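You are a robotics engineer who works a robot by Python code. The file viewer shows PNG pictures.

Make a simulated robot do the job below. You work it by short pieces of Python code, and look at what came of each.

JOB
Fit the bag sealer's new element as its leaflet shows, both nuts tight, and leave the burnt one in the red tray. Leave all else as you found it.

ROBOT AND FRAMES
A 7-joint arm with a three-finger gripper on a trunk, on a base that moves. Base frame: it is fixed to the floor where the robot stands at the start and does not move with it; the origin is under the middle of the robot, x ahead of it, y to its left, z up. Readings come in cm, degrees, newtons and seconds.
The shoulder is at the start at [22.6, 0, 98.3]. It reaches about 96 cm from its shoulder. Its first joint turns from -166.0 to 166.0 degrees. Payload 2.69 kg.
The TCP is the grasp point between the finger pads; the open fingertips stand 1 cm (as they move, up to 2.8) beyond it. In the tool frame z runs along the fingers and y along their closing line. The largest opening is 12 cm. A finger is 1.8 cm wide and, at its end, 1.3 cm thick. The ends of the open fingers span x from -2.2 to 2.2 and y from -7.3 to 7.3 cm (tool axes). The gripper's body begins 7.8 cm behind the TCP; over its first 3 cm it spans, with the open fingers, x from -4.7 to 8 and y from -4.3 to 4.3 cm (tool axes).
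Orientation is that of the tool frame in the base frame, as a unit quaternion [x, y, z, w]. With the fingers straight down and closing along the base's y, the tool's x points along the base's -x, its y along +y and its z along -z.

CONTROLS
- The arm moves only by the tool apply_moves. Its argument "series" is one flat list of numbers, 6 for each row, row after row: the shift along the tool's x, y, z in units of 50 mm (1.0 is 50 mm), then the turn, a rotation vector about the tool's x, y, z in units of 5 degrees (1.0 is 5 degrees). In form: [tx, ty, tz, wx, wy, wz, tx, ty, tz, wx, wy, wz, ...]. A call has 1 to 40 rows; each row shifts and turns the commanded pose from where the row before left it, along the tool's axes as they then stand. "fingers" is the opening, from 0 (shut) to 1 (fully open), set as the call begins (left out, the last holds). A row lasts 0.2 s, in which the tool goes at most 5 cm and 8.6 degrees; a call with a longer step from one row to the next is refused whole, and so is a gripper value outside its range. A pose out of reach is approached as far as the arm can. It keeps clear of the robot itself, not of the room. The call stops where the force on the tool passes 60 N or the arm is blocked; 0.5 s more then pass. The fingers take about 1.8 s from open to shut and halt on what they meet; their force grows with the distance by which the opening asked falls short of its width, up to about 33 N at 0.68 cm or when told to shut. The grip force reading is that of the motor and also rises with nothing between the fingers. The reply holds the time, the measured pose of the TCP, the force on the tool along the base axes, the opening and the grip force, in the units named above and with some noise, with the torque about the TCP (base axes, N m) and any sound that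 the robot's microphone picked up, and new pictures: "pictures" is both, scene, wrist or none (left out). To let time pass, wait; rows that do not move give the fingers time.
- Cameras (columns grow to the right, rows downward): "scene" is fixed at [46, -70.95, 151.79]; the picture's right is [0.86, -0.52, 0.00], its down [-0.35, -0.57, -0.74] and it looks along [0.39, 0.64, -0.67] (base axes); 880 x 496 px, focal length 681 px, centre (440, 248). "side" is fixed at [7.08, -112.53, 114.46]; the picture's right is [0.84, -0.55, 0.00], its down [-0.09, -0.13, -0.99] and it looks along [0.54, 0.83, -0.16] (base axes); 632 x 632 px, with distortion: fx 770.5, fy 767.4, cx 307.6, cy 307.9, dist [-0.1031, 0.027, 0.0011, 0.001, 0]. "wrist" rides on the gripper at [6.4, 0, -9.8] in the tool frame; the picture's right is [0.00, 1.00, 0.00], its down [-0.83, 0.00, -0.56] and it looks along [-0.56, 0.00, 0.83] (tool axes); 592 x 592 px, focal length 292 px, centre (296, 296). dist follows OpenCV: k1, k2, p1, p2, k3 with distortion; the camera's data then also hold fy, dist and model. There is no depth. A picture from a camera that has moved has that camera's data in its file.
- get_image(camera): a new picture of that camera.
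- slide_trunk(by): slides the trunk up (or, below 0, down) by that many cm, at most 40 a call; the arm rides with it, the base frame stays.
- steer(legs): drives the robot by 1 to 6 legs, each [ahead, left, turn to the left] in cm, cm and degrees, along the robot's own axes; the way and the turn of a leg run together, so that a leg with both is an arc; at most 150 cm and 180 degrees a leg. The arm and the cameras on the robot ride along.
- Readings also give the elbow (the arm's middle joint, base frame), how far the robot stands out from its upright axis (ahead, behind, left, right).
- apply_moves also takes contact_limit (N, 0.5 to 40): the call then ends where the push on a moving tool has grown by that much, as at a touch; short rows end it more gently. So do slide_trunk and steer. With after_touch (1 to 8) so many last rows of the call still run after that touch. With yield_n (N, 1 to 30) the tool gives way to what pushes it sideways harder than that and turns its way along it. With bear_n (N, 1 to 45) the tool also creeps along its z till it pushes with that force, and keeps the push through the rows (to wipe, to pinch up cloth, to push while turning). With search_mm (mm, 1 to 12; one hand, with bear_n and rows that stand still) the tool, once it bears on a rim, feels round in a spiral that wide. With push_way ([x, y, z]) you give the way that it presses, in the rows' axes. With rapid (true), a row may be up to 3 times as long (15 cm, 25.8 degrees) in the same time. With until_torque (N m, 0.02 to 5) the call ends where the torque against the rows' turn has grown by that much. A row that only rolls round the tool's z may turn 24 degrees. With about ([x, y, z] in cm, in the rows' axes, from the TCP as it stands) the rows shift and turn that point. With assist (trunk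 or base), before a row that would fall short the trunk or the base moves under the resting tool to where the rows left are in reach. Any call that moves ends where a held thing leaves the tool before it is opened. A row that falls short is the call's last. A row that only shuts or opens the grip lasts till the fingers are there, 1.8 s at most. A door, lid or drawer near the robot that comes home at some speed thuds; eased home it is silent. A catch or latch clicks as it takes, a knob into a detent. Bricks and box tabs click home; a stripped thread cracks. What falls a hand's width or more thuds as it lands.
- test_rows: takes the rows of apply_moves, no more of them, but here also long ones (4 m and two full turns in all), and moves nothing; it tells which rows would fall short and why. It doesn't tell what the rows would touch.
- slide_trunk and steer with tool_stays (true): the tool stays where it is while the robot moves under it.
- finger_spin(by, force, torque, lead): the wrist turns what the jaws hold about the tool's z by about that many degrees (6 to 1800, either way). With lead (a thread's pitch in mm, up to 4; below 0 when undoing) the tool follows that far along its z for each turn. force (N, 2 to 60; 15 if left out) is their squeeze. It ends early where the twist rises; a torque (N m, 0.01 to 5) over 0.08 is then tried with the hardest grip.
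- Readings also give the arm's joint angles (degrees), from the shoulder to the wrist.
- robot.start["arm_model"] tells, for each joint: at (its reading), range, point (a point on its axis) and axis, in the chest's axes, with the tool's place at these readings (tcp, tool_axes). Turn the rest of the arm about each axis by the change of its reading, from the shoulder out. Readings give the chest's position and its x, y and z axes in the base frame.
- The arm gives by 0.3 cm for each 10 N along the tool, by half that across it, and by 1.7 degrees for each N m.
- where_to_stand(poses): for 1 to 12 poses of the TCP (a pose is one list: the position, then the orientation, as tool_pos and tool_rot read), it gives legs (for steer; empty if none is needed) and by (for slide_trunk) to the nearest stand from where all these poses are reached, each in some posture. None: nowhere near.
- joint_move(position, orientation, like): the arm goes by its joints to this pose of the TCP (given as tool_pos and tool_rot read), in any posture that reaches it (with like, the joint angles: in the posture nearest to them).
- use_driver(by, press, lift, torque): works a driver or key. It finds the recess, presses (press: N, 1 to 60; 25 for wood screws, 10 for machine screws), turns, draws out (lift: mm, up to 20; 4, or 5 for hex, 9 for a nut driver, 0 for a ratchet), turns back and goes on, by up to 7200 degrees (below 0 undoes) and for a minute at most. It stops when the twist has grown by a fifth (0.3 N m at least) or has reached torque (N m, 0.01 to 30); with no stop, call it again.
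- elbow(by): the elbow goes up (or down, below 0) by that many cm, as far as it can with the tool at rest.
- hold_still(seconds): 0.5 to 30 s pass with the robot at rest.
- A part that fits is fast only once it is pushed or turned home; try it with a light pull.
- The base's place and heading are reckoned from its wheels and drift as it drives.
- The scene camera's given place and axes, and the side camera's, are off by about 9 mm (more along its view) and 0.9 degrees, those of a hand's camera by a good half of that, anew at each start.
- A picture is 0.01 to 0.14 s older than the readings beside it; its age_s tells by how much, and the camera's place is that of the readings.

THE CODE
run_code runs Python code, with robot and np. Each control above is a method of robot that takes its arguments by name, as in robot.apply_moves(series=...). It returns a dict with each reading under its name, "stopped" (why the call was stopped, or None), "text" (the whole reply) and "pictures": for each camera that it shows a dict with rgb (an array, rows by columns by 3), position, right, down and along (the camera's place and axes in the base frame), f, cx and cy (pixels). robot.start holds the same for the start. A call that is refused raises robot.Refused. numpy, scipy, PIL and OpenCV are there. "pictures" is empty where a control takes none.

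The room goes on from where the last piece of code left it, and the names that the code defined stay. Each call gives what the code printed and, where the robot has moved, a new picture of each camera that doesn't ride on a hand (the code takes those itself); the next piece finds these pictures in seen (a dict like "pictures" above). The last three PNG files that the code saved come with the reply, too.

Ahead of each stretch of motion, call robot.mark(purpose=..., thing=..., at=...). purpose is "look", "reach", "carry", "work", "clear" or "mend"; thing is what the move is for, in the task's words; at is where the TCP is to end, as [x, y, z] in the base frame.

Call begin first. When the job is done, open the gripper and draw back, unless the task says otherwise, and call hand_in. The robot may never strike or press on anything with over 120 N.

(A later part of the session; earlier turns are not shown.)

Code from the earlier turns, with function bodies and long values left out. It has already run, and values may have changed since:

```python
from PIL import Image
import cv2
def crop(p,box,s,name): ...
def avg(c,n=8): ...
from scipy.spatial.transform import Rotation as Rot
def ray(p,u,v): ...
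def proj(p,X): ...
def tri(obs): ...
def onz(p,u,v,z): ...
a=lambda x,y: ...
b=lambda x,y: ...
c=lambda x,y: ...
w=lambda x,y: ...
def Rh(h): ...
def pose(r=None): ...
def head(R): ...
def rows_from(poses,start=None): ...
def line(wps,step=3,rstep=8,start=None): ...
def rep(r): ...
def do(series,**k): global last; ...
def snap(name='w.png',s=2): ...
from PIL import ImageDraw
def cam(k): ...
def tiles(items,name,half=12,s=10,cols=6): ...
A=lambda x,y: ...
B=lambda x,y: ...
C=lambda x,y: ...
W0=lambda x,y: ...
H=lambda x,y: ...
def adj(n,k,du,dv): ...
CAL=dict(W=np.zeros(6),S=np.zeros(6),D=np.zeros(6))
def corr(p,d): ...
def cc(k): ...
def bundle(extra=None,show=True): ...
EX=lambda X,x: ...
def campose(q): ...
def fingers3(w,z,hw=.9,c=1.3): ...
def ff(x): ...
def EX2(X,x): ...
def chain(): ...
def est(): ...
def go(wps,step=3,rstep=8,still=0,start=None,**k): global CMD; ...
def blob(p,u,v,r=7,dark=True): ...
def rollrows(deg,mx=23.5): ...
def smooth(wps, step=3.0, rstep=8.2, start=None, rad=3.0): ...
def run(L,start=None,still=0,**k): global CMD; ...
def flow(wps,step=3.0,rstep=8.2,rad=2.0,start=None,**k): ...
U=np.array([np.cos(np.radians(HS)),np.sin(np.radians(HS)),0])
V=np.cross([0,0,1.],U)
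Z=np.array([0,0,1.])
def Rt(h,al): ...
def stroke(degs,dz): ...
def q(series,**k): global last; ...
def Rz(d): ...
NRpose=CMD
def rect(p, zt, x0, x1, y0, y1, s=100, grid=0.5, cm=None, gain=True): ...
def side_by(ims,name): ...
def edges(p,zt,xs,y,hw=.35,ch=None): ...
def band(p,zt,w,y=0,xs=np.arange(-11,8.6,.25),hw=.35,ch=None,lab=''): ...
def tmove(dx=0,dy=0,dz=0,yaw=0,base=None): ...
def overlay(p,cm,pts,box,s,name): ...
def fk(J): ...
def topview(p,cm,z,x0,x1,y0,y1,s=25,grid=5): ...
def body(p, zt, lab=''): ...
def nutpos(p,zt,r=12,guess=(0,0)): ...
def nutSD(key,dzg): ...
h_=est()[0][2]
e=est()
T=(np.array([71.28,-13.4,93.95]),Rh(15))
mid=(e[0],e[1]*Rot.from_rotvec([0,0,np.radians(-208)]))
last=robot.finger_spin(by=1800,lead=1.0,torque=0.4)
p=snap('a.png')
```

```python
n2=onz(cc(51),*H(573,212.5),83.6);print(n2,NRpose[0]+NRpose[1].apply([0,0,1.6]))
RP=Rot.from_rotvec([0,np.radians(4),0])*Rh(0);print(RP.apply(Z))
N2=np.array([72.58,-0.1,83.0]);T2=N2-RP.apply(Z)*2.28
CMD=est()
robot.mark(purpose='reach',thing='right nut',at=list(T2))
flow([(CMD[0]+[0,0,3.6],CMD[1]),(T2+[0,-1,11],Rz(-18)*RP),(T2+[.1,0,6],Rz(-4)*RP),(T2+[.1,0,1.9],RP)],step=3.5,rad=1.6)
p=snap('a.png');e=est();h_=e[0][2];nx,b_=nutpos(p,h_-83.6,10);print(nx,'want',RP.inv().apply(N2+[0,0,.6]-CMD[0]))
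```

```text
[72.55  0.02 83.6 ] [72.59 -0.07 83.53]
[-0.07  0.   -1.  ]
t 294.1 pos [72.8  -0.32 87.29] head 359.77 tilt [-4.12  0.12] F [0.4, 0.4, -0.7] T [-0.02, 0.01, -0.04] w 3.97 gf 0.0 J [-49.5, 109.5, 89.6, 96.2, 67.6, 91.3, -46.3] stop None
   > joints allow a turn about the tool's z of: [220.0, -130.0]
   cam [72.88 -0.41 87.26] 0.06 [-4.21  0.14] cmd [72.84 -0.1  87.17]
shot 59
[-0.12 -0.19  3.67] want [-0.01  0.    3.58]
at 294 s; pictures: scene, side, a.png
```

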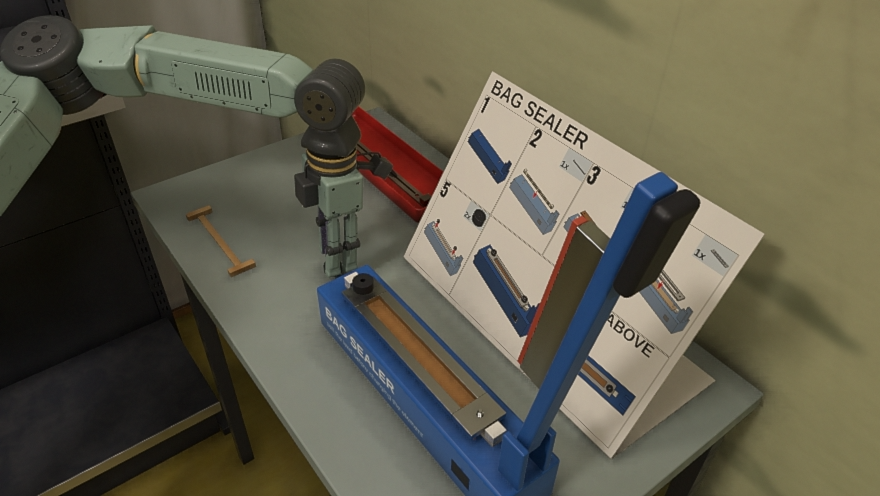

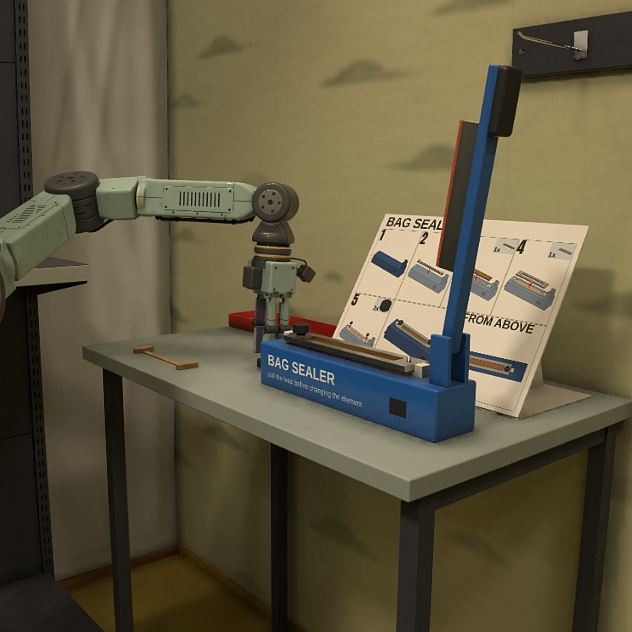

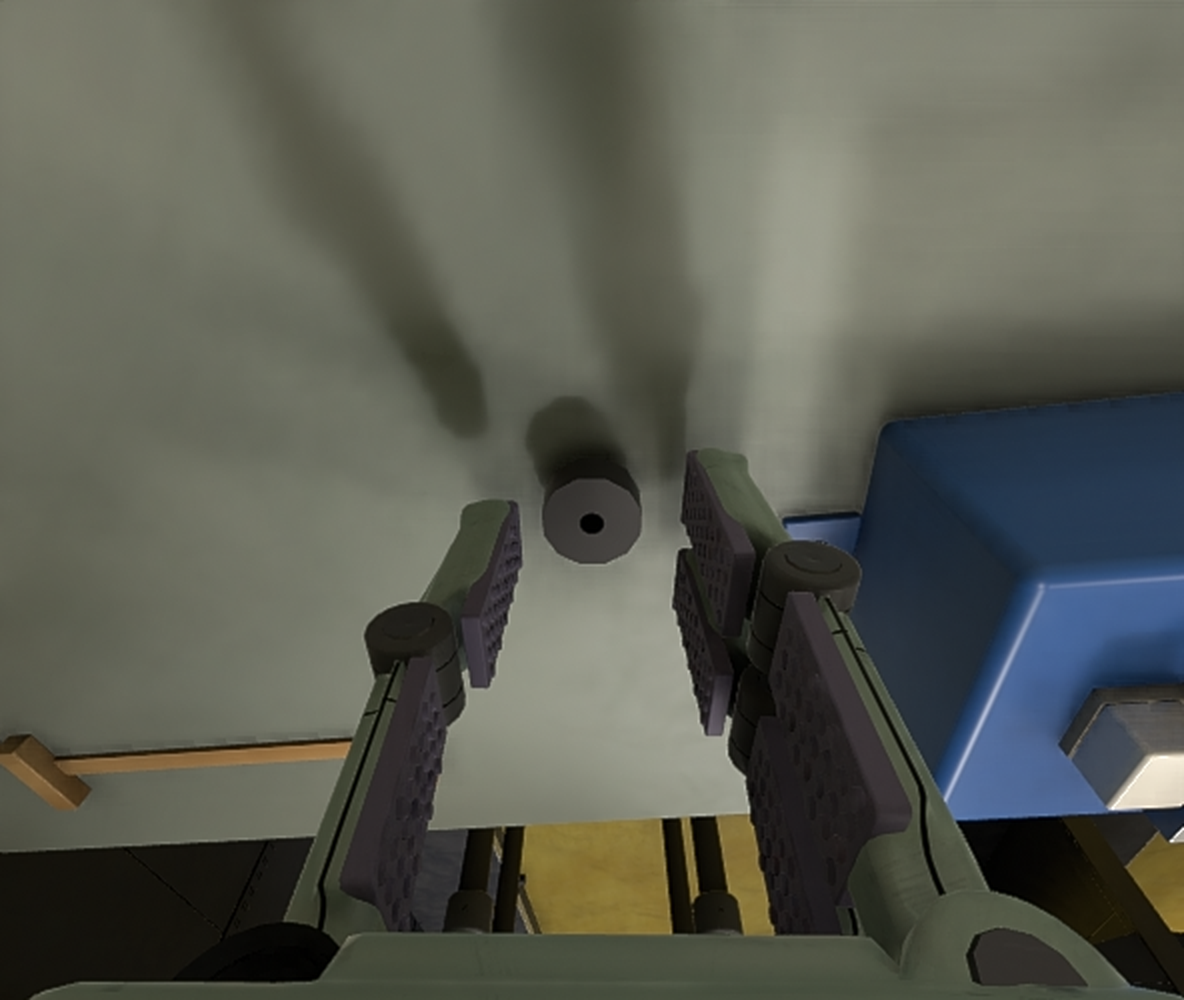

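```python
go([(*tmove(-.08,-.2,.9),.95),(*tmove(-.08,-.2,1.98),.55)])
p=snap('a.png');print(nutpos(p,1.66))
do([0.]*6,fingers=0.0)
p=snap('a.png');nx,_=nutpos(p,1.66);print(nx,_)
assert abs(last['grip_width']-2.58)<.1
CMD=est();RG=CMD[1];R84=Rz(84)*RG
NRc=np.array([73.8,-36.24,92.45]);TH=NRc-R84.apply(Z)*2.28
robot.mark(purpose='carry',thing='right nut',at=list(TH-[0,0,.7]))
flow([(CMD[0]+[0,0,12.5],Rz(25)*RG),(np.array([72.3,-14,97.8]),Rz(52)*RG),(TH+[0,0,2.2]-U*2.5,R84),(TH,R84)],step=3.5,rad=1.8,still=1)
p=snap('a.png');h_=est()[0][2];print(h_,nutpos(p,1.66))
def world_rect(p,z,cx,cy,half=3.2,s=160):
    cm=corr(p,CAL['W']);g=(np.arange(int(2*half*s))+.5)/s-half
    A_,B_=np.meshgrid(g,g,indexing='ij');X=np.array([cx,cy,z])+A_.ravel()[:,None]*U+B_.ravel()[:,None]*V
    uvs=proj(cm,X).reshape(*A_.shape,2).astype(np.float32)-.5
    im=Image.fromarray(cv2.remap(p['rgb'],uvs[...,0],uvs[...,1],cv2.INTER_CUBIC));d=ImageDraw.Draw(im)
    for a_ in np.arange(-3,3.1,.5):
        d.text((1,(a_+half)*s-5),'%.1f'%a_,fill='yellow')
        for b_ in np.arange(-3,3.1,.5):
            x_,y_=(b_+half)*s,(a_+half)*s;col='red' if b_==0 else 'lime';d.line([x_-3,y_,x_+3,y_],fill=col);d.line([x_,y_-3,x_,y_+3],fill=col)
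    return im
pc,Rc=campose(p);top=pc+Rc.apply(nutpos(p,1.66)[0]);print('nut top',top)
world_rect(p,90.27,top[0],top[1]).save('b.png')
nutSD('nutR',0.9)
```

```text
t 295.0 pos [72.59  0.02 85.42] head 359.66 tilt [-4.24  0.13] F [-0.5, 0.1, 0.1] T [0.01, -0.02, -0.02] w 3.97 gf 0.0 J [-50.2, 108.2, 91.0, 97.9, 69.1, 89.5, -46.6] stop None
   > joints allow a turn about the tool's z of: [220.0, -130.0]
   cam [72.58  0.07 85.25] 359.95 [-4.2   0.11] cmd [72.62  0.1  85.2 ]
shot 60
(array([0.06, 0.11, 1.66]), (np.float64(302.26262331899545), np.float64(278.2649711883308)))
t 296.0 pos [72.58  0.03 85.42] head 359.66 tilt [-4.24  0.13] F [1.0, 0.6, 0.3] T [0.02, -0.01, 0.01] w 2.6 gf 32.9 J [-50.3, 108.2, 91.0, 98.0, 69.1, 89.5, -46.6] stop None
   > mean force: [0.23, -0.16, -0.22]
   > joints allow a turn about the tool's z of: [220.0, -130.0]
shot 61
[0.05 0.01 1.66] (np.float64(300.07777538726333), np.float64(278.4640705679862))
t 299.8 pos [ 73.97 -36.04  94.93] head 84.08 tilt [-0.46 -4.11] F [0.7, -0.1, 0.0] T [0.01, -0.03, 0.01] w 2.6 gf 32.8 J [0.5, 112.8, 93.5, 63.2, 65.9, 93.7, -148.6] stop None
   > joints allow a turn about the tool's z of: [320.0, -30.0]
   cam [ 74.01 -36.06  94.74] 84.33 [-0.44 -4.11] cmd [ 73.82 -36.07  94.72]
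shot 62
94.83360856752167 (array([0.05, 0.01, 1.66]), (np.float64(300.123551406826), np.float64(278.44835450422977)))
nut top [ 74.02 -36.13  93.08]
scene px off [ 1.95 -2.42]
offset at that height [0.34 0.15 0.9 ]
at 300 s; pictures: scene, side, a.png, b.png, c.png
```

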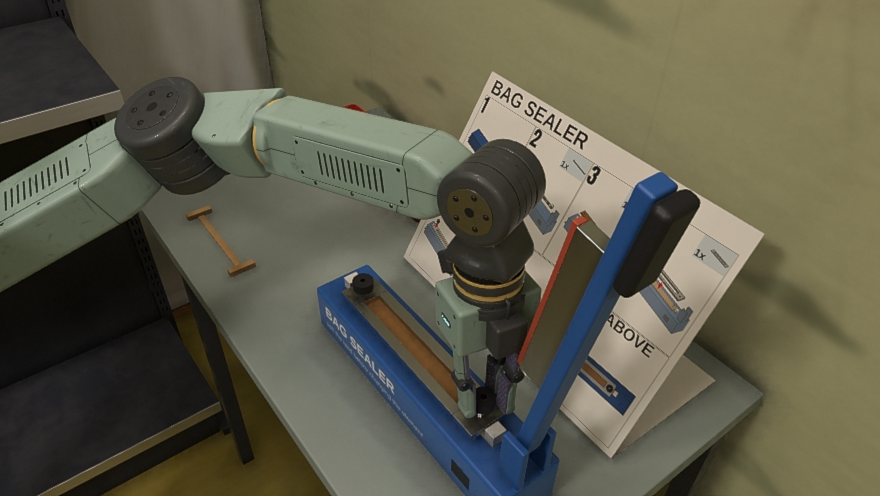

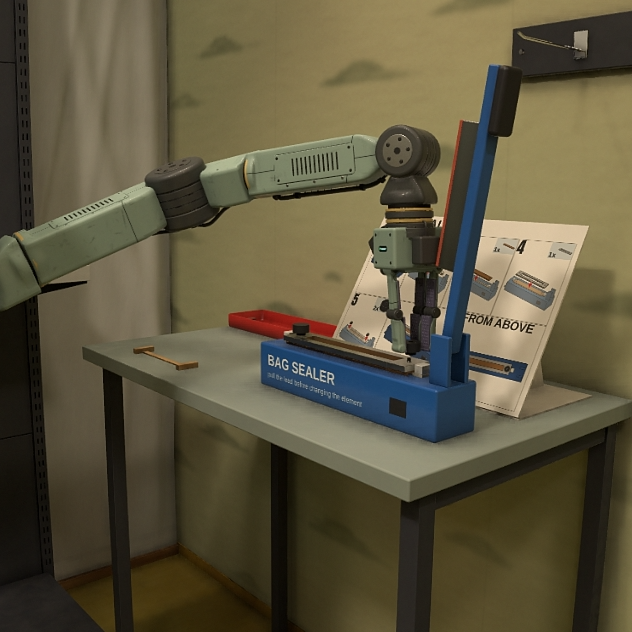

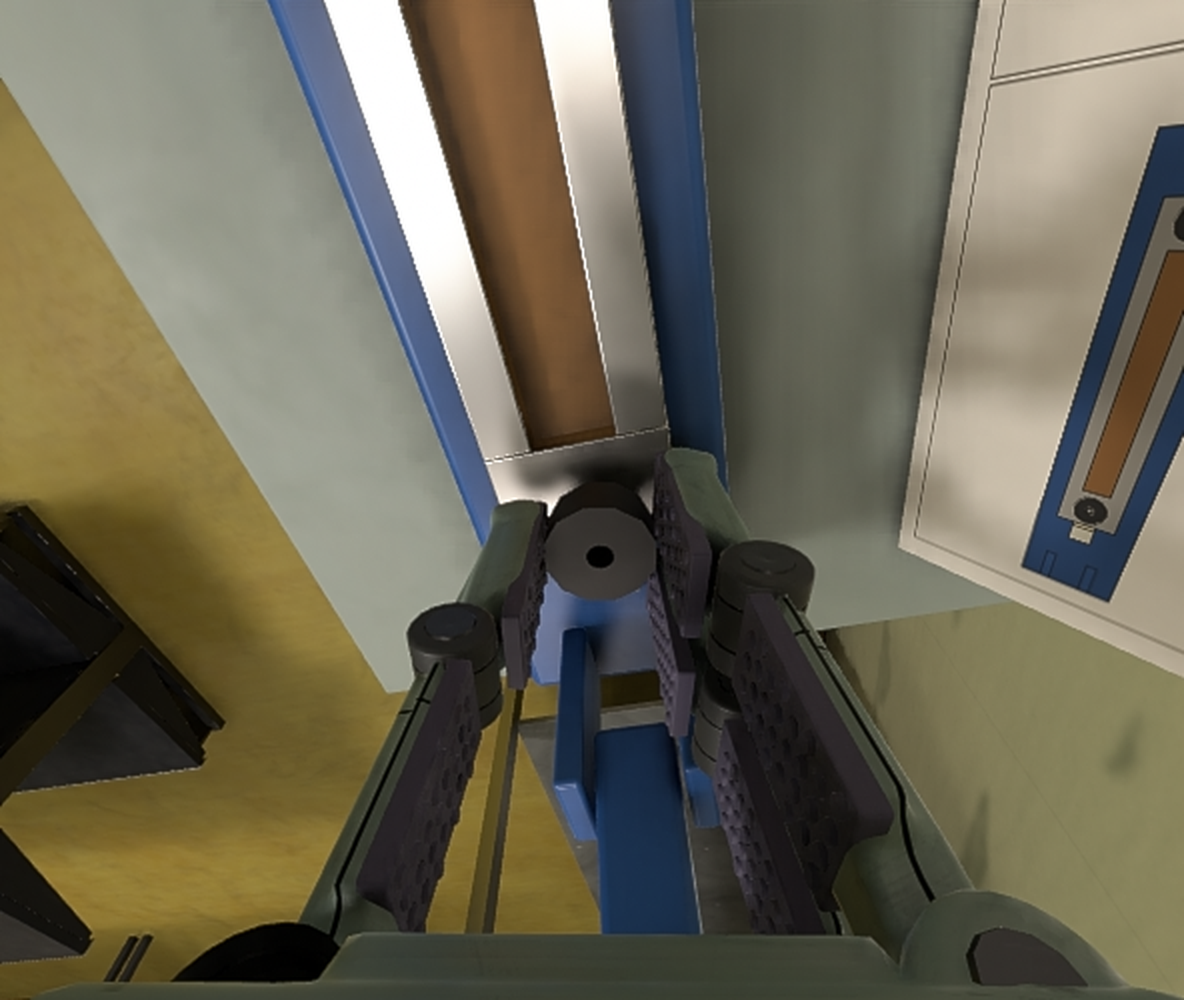

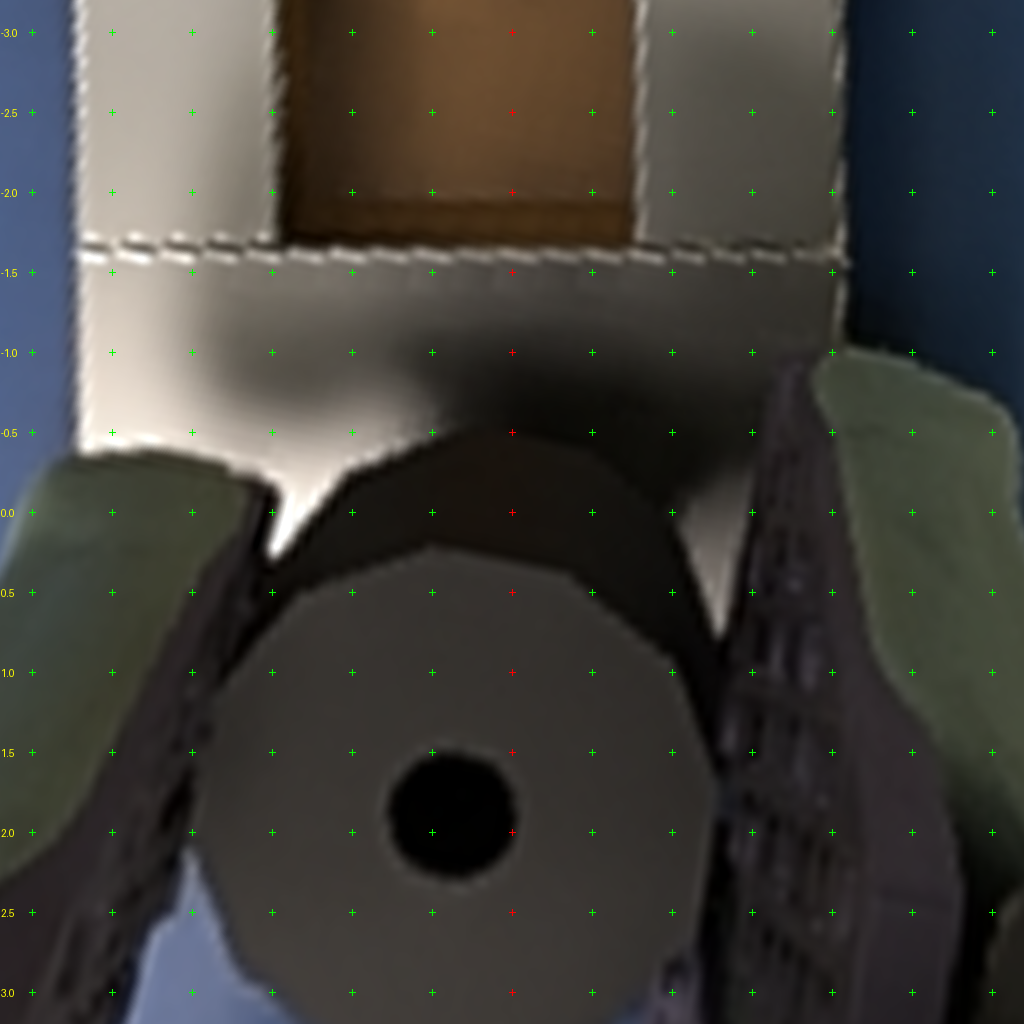

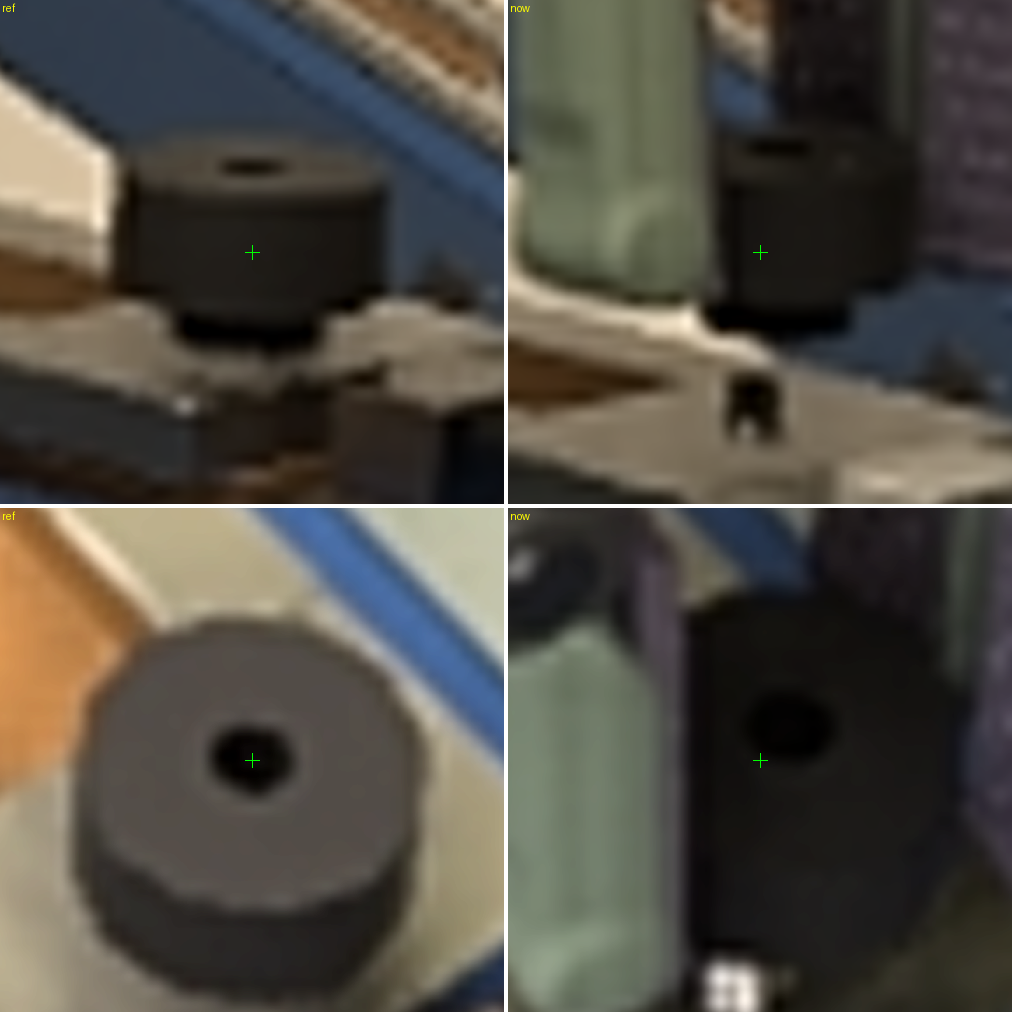

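```python
go([(CMD[0]+[-.29,-.11,-.27],CMD[1])],still=1)
p=snap('a.png')
pc,Rc=campose(p);top=pc+Rc.apply(nutpos(p,1.66)[0]);print('nut top',top)
world_rect(p,90.27,top[0],top[1]).save('b.png')
nutSD('nutR',0.75)
```

```text
t 300.4 pos [ 73.71 -36.16  94.43] head 84.07 tilt [-0.29 -4.12] F [0.9, -0.3, -0.5] T [0.01, 0.02, 0.01] w 2.6 gf 32.8 J [0.2, 112.8, 93.4, 64.3, 65.9, 93.2, -149.3] stop None
   > joints allow a turn about the tool's z of: [320.0, -30.0]
   cam [ 73.71 -36.27  94.45] 84.20 [-0.39 -4.05] cmd [ 73.53 -36.18  94.45]
shot 63
nut top [ 73.71 -36.34  92.79]
scene px off [-0.42  0.21]
offset at that height [-0.05  0.    0.75]
at 300 s; pictures: scene, side, a.png, b.png, c.png
```

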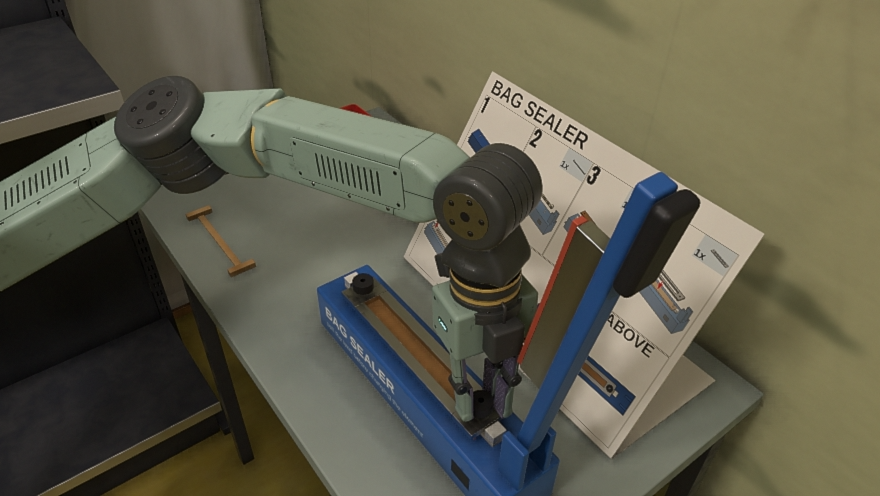

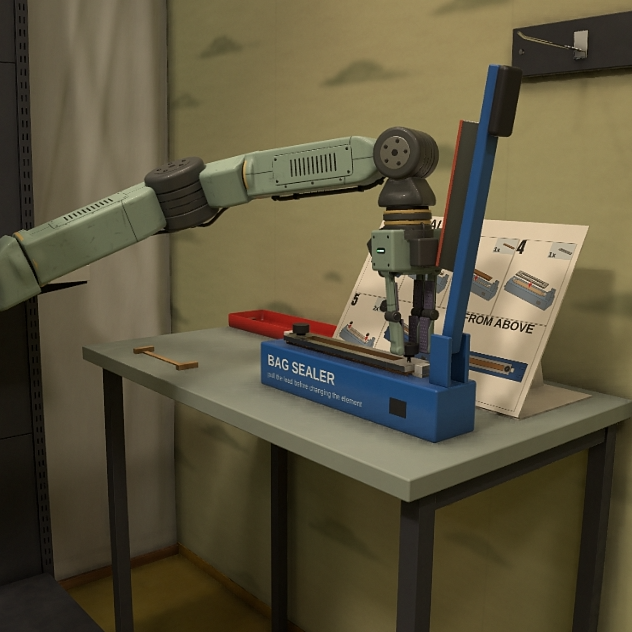

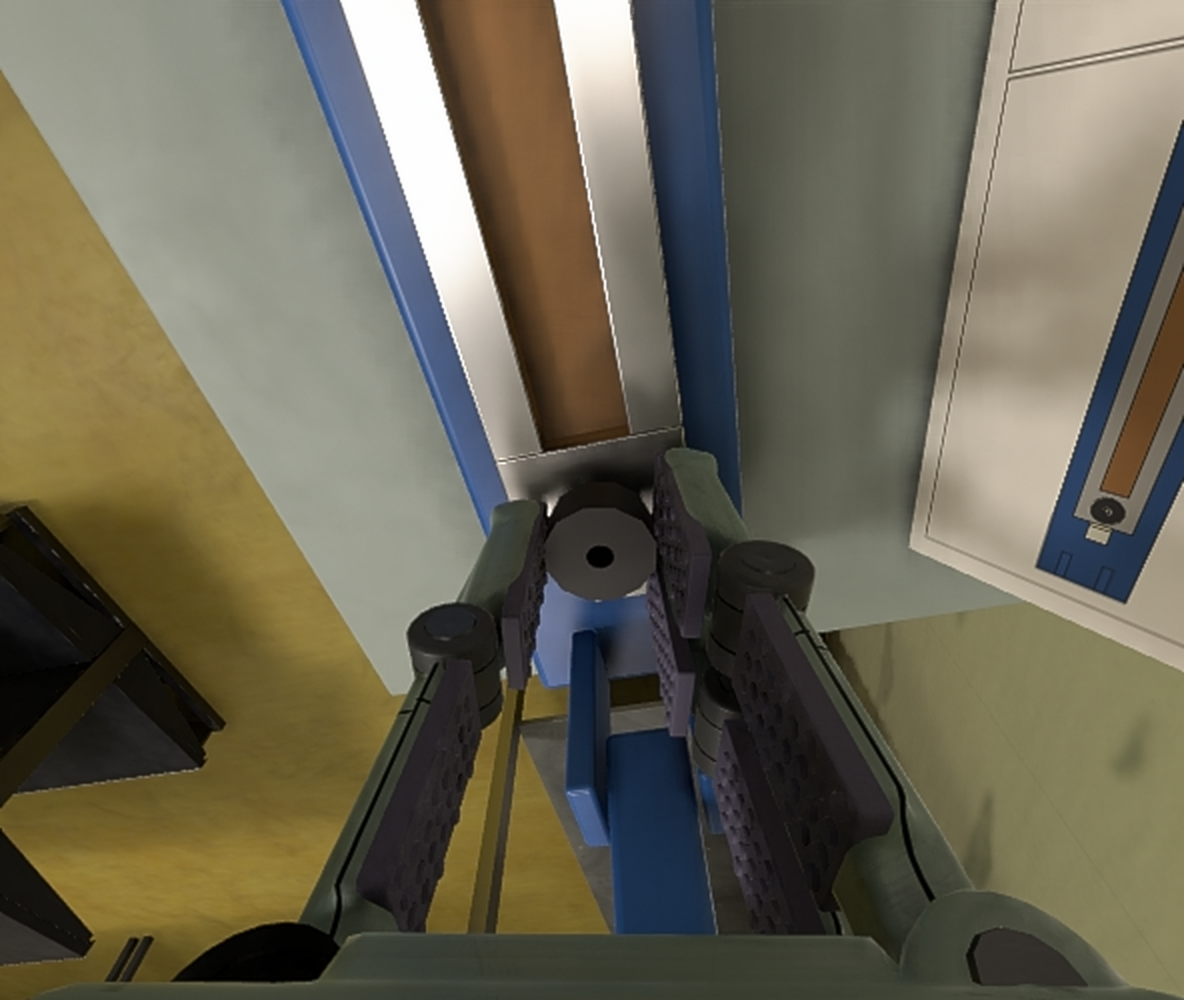

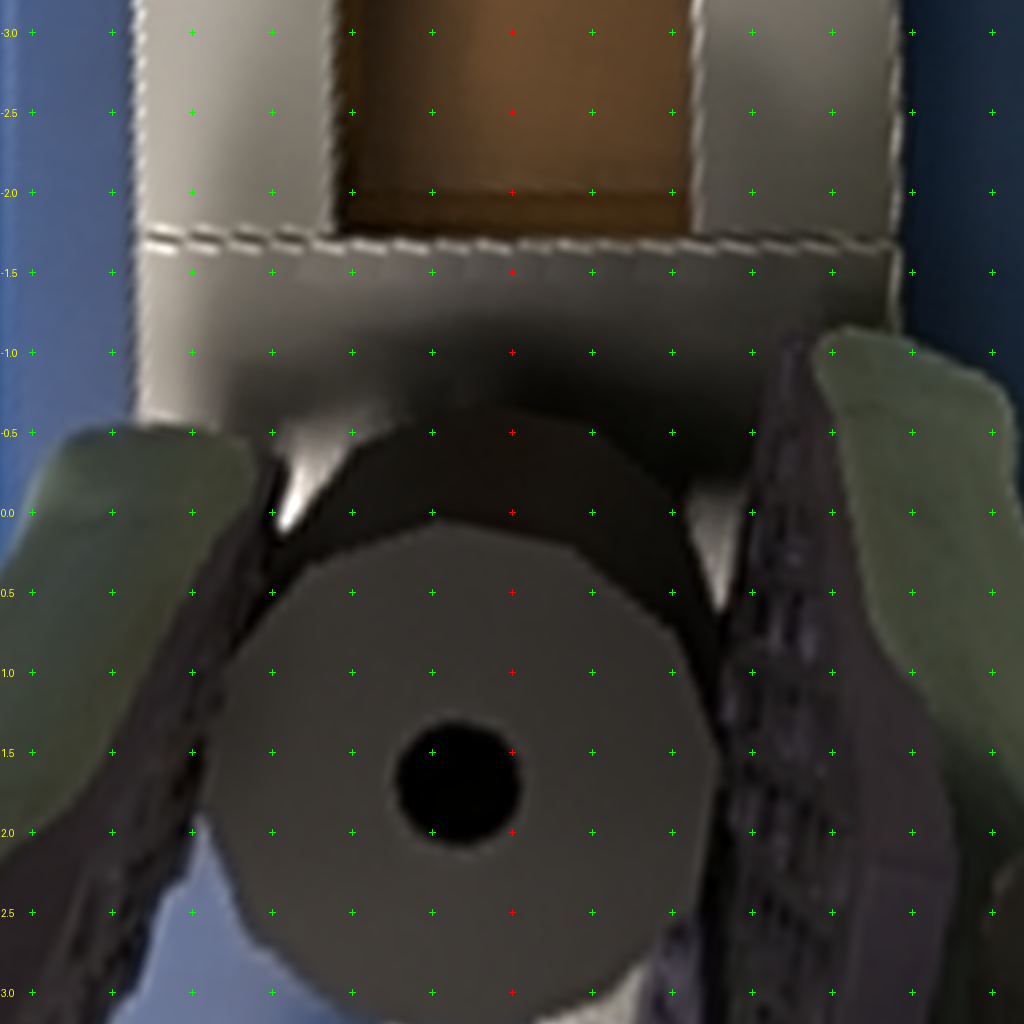

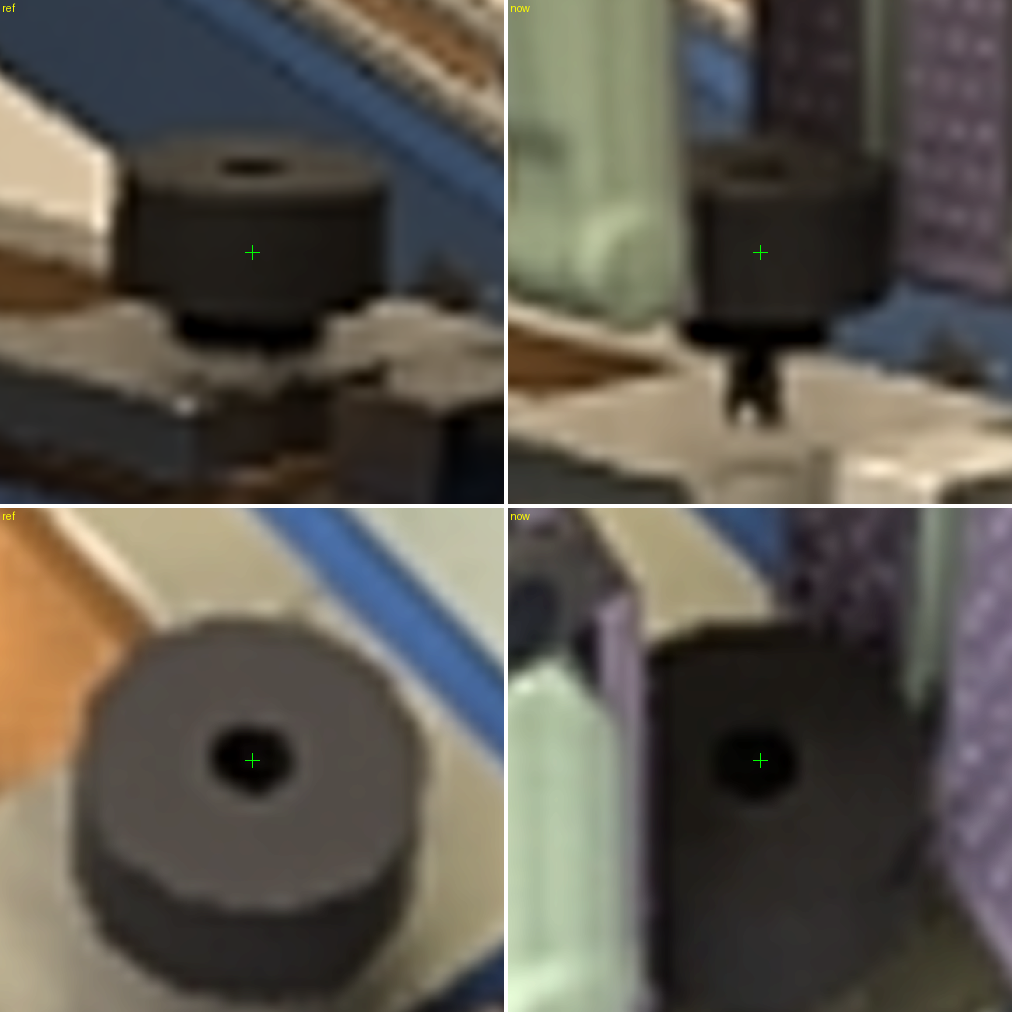

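```python
robot.mark(purpose='work',thing='right nut',at=[73.78,-36.1,93.6])
go([(CMD[0]+[.03,0,-.12],CMD[1],.15),(CMD[0]+[.03,0,-.75],CMD[1],.11)],contact_limit=3)
print(est()[0])
c0_=CMD[0]+CMD[1].apply([.06,.02,2.3]);Rb=Rz(-8)*CMD[1];pb=c0_-Rb.apply([.06,.02,2.3])
do(rows_from([(pb,Rb)],CMD)+stroke([12,16,19,19,19,20,20],.035)+[0.]*6,bear_n=4)
total=133;z1=est()[0][2]
p=snap('a.png');print(nutpos(p,1.66))
do([0.,0.,-.3/5,0.,0.,0.]+[0.]*12);print(z1,est()[0][2])
nutSD('nutR',0.37)
```

```text
t 301.7 pos [ 73.7  -36.36  94.18] head 83.99 tilt [-0.31 -4.28] F [0.5, -0.3, 0.6] T [-0.05, -0.01, 0.02] w 2.6 gf 32.9 J [0.0, 112.5, 93.5, 64.6, 66.0, 92.9, -149.3] stop stopped in row 4: the force on the tool changed by as much as was asked; the commanded pose now lies on the row's line, as far along as the tool got
   > joints allow a turn about the tool's z of: [320.0, -30.0]
   > stopped in row 4: the force on the tool changed by as much as was asked; the commanded pose now lies on the row's line, as far along as the tool got
   cam [ 73.84 -36.2   94.15] 84.20 [-0.33 -4.2 ] cmd [ 73.77 -36.28  94.16]
[ 73.77 -36.28  94.16]
t 303.8 pos [ 73.69 -36.08  93.93] head 311.14 tilt [-0.84 -3.77] F [-1.8, 2.8, 3.1] T [0.14, -0.01, 0.0] w 2.65 gf 32.5 J [0.4, 106.3, 84.1, 64.0, 75.2, 99.0, -18.0] stop None
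   > joints allow a turn about the tool's z of: [190.0, -160.0]
shot 64
(array([ 0.07, -0.02,  1.66]), (np.float64(299.4831680885405), np.float64(278.0655983398662)))
t 304.5 pos [ 73.69 -36.08  93.94] head 310.88 tilt [-0.84 -3.77] F [-0.8, 0.5, -2.3] T [0.04, -0.05, -0.02] w 2.65 gf 32.7 J [0.4, 106.4, 84.1, 64.0, 75.2, 99.1, -17.9] stop None
   > mean force: [-0.89, 0.42, -1.92]
   > joints allow a turn about the tool's z of: [190.0, -160.0]
93.91775984497738 93.98481380187947
scene px off [-1.94  1.37]
offset at that height [-0.27 -0.04  0.37]
at 305 s; pictures: scene, side, a.png, c.png
```

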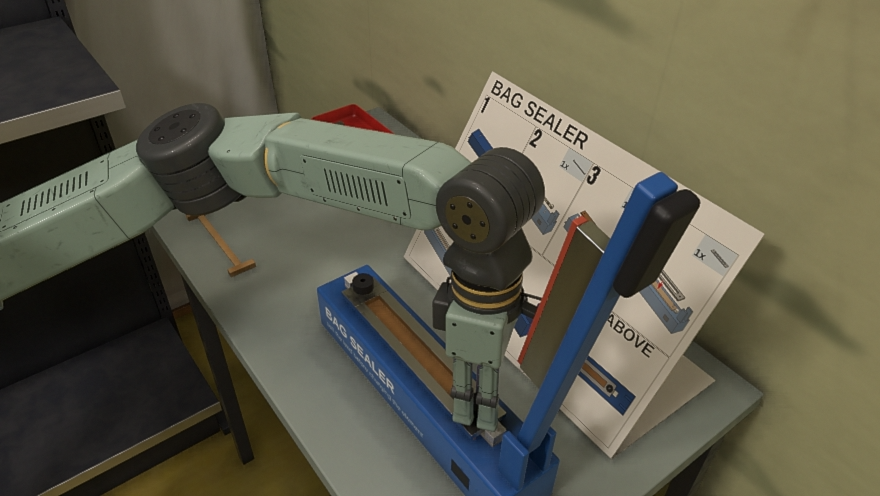

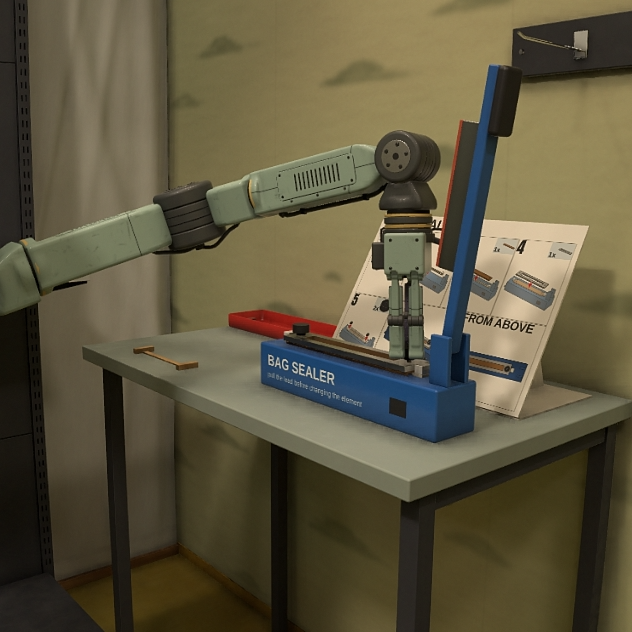

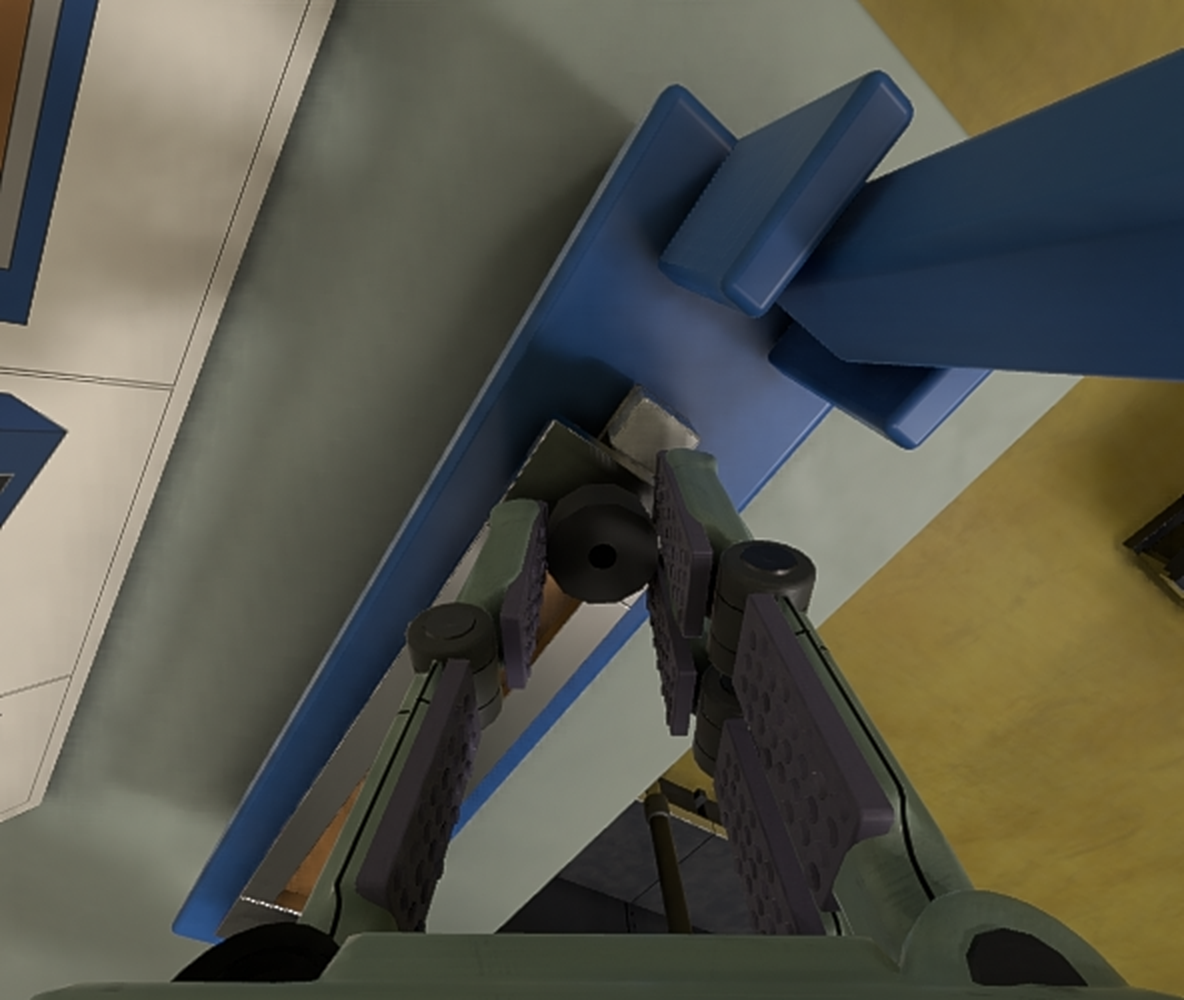

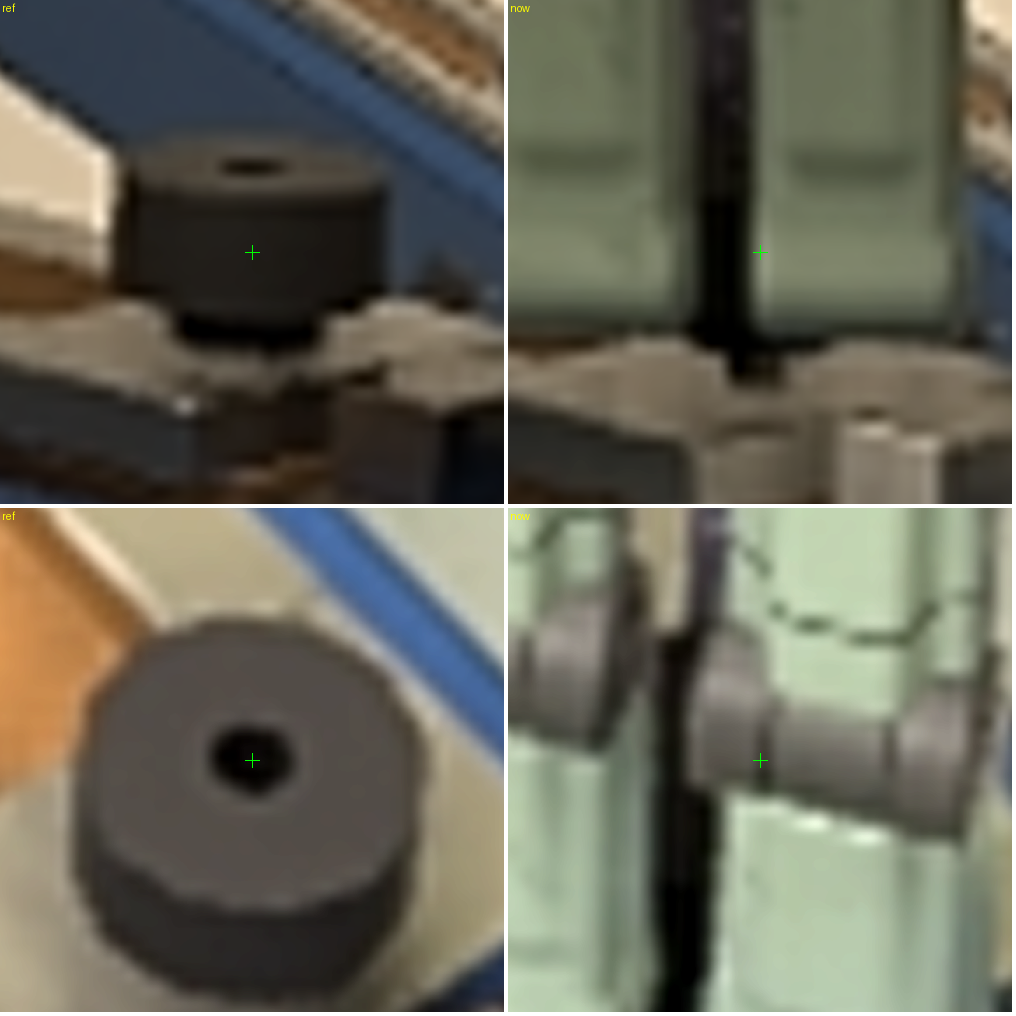

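```python
def back(z,h=80):
    global CMD
    q([0.]*6,fingers=0.29)
    e=est();T=(np.array([73.76,-36.12,z]),Rt(h,4));d=(h-head(e[1]))%360-6
    mid=(e[0],e[1]*Rot.from_rotvec([0,0,np.radians(-d)]))
    r=q(rollrows(-d)+rows_from([T],mid));CMD=T;return r
back(93.95);rep(last)
p=snap('a.png');print(nutpos(p,1.66))
nutSD('nutR',0.37)
```

```text
t 306.9 pos [ 73.84 -36.13  94.14] head 80.21 tilt [ 0.64 -3.96] F [1.2, 0.1, -0.6] T [0.0, 0.01, -0.01] w 3.46 gf 0.0 J [-0.2, 113.3, 94.4, 65.5, 66.0, 91.9, -145.9] stop None
   > joints allow a turn about the tool's z of: [320.0, -30.0]
shot 65
(array([-0.1 , -0.11,  1.66]), (np.float64(297.48744961143666), np.float64(281.1329219133109)))
scene px off [-0.1  -0.07]
offset at that height [-0.    0.01  0.37]
at 307 s; pictures: scene, side, a.png, c.png
```

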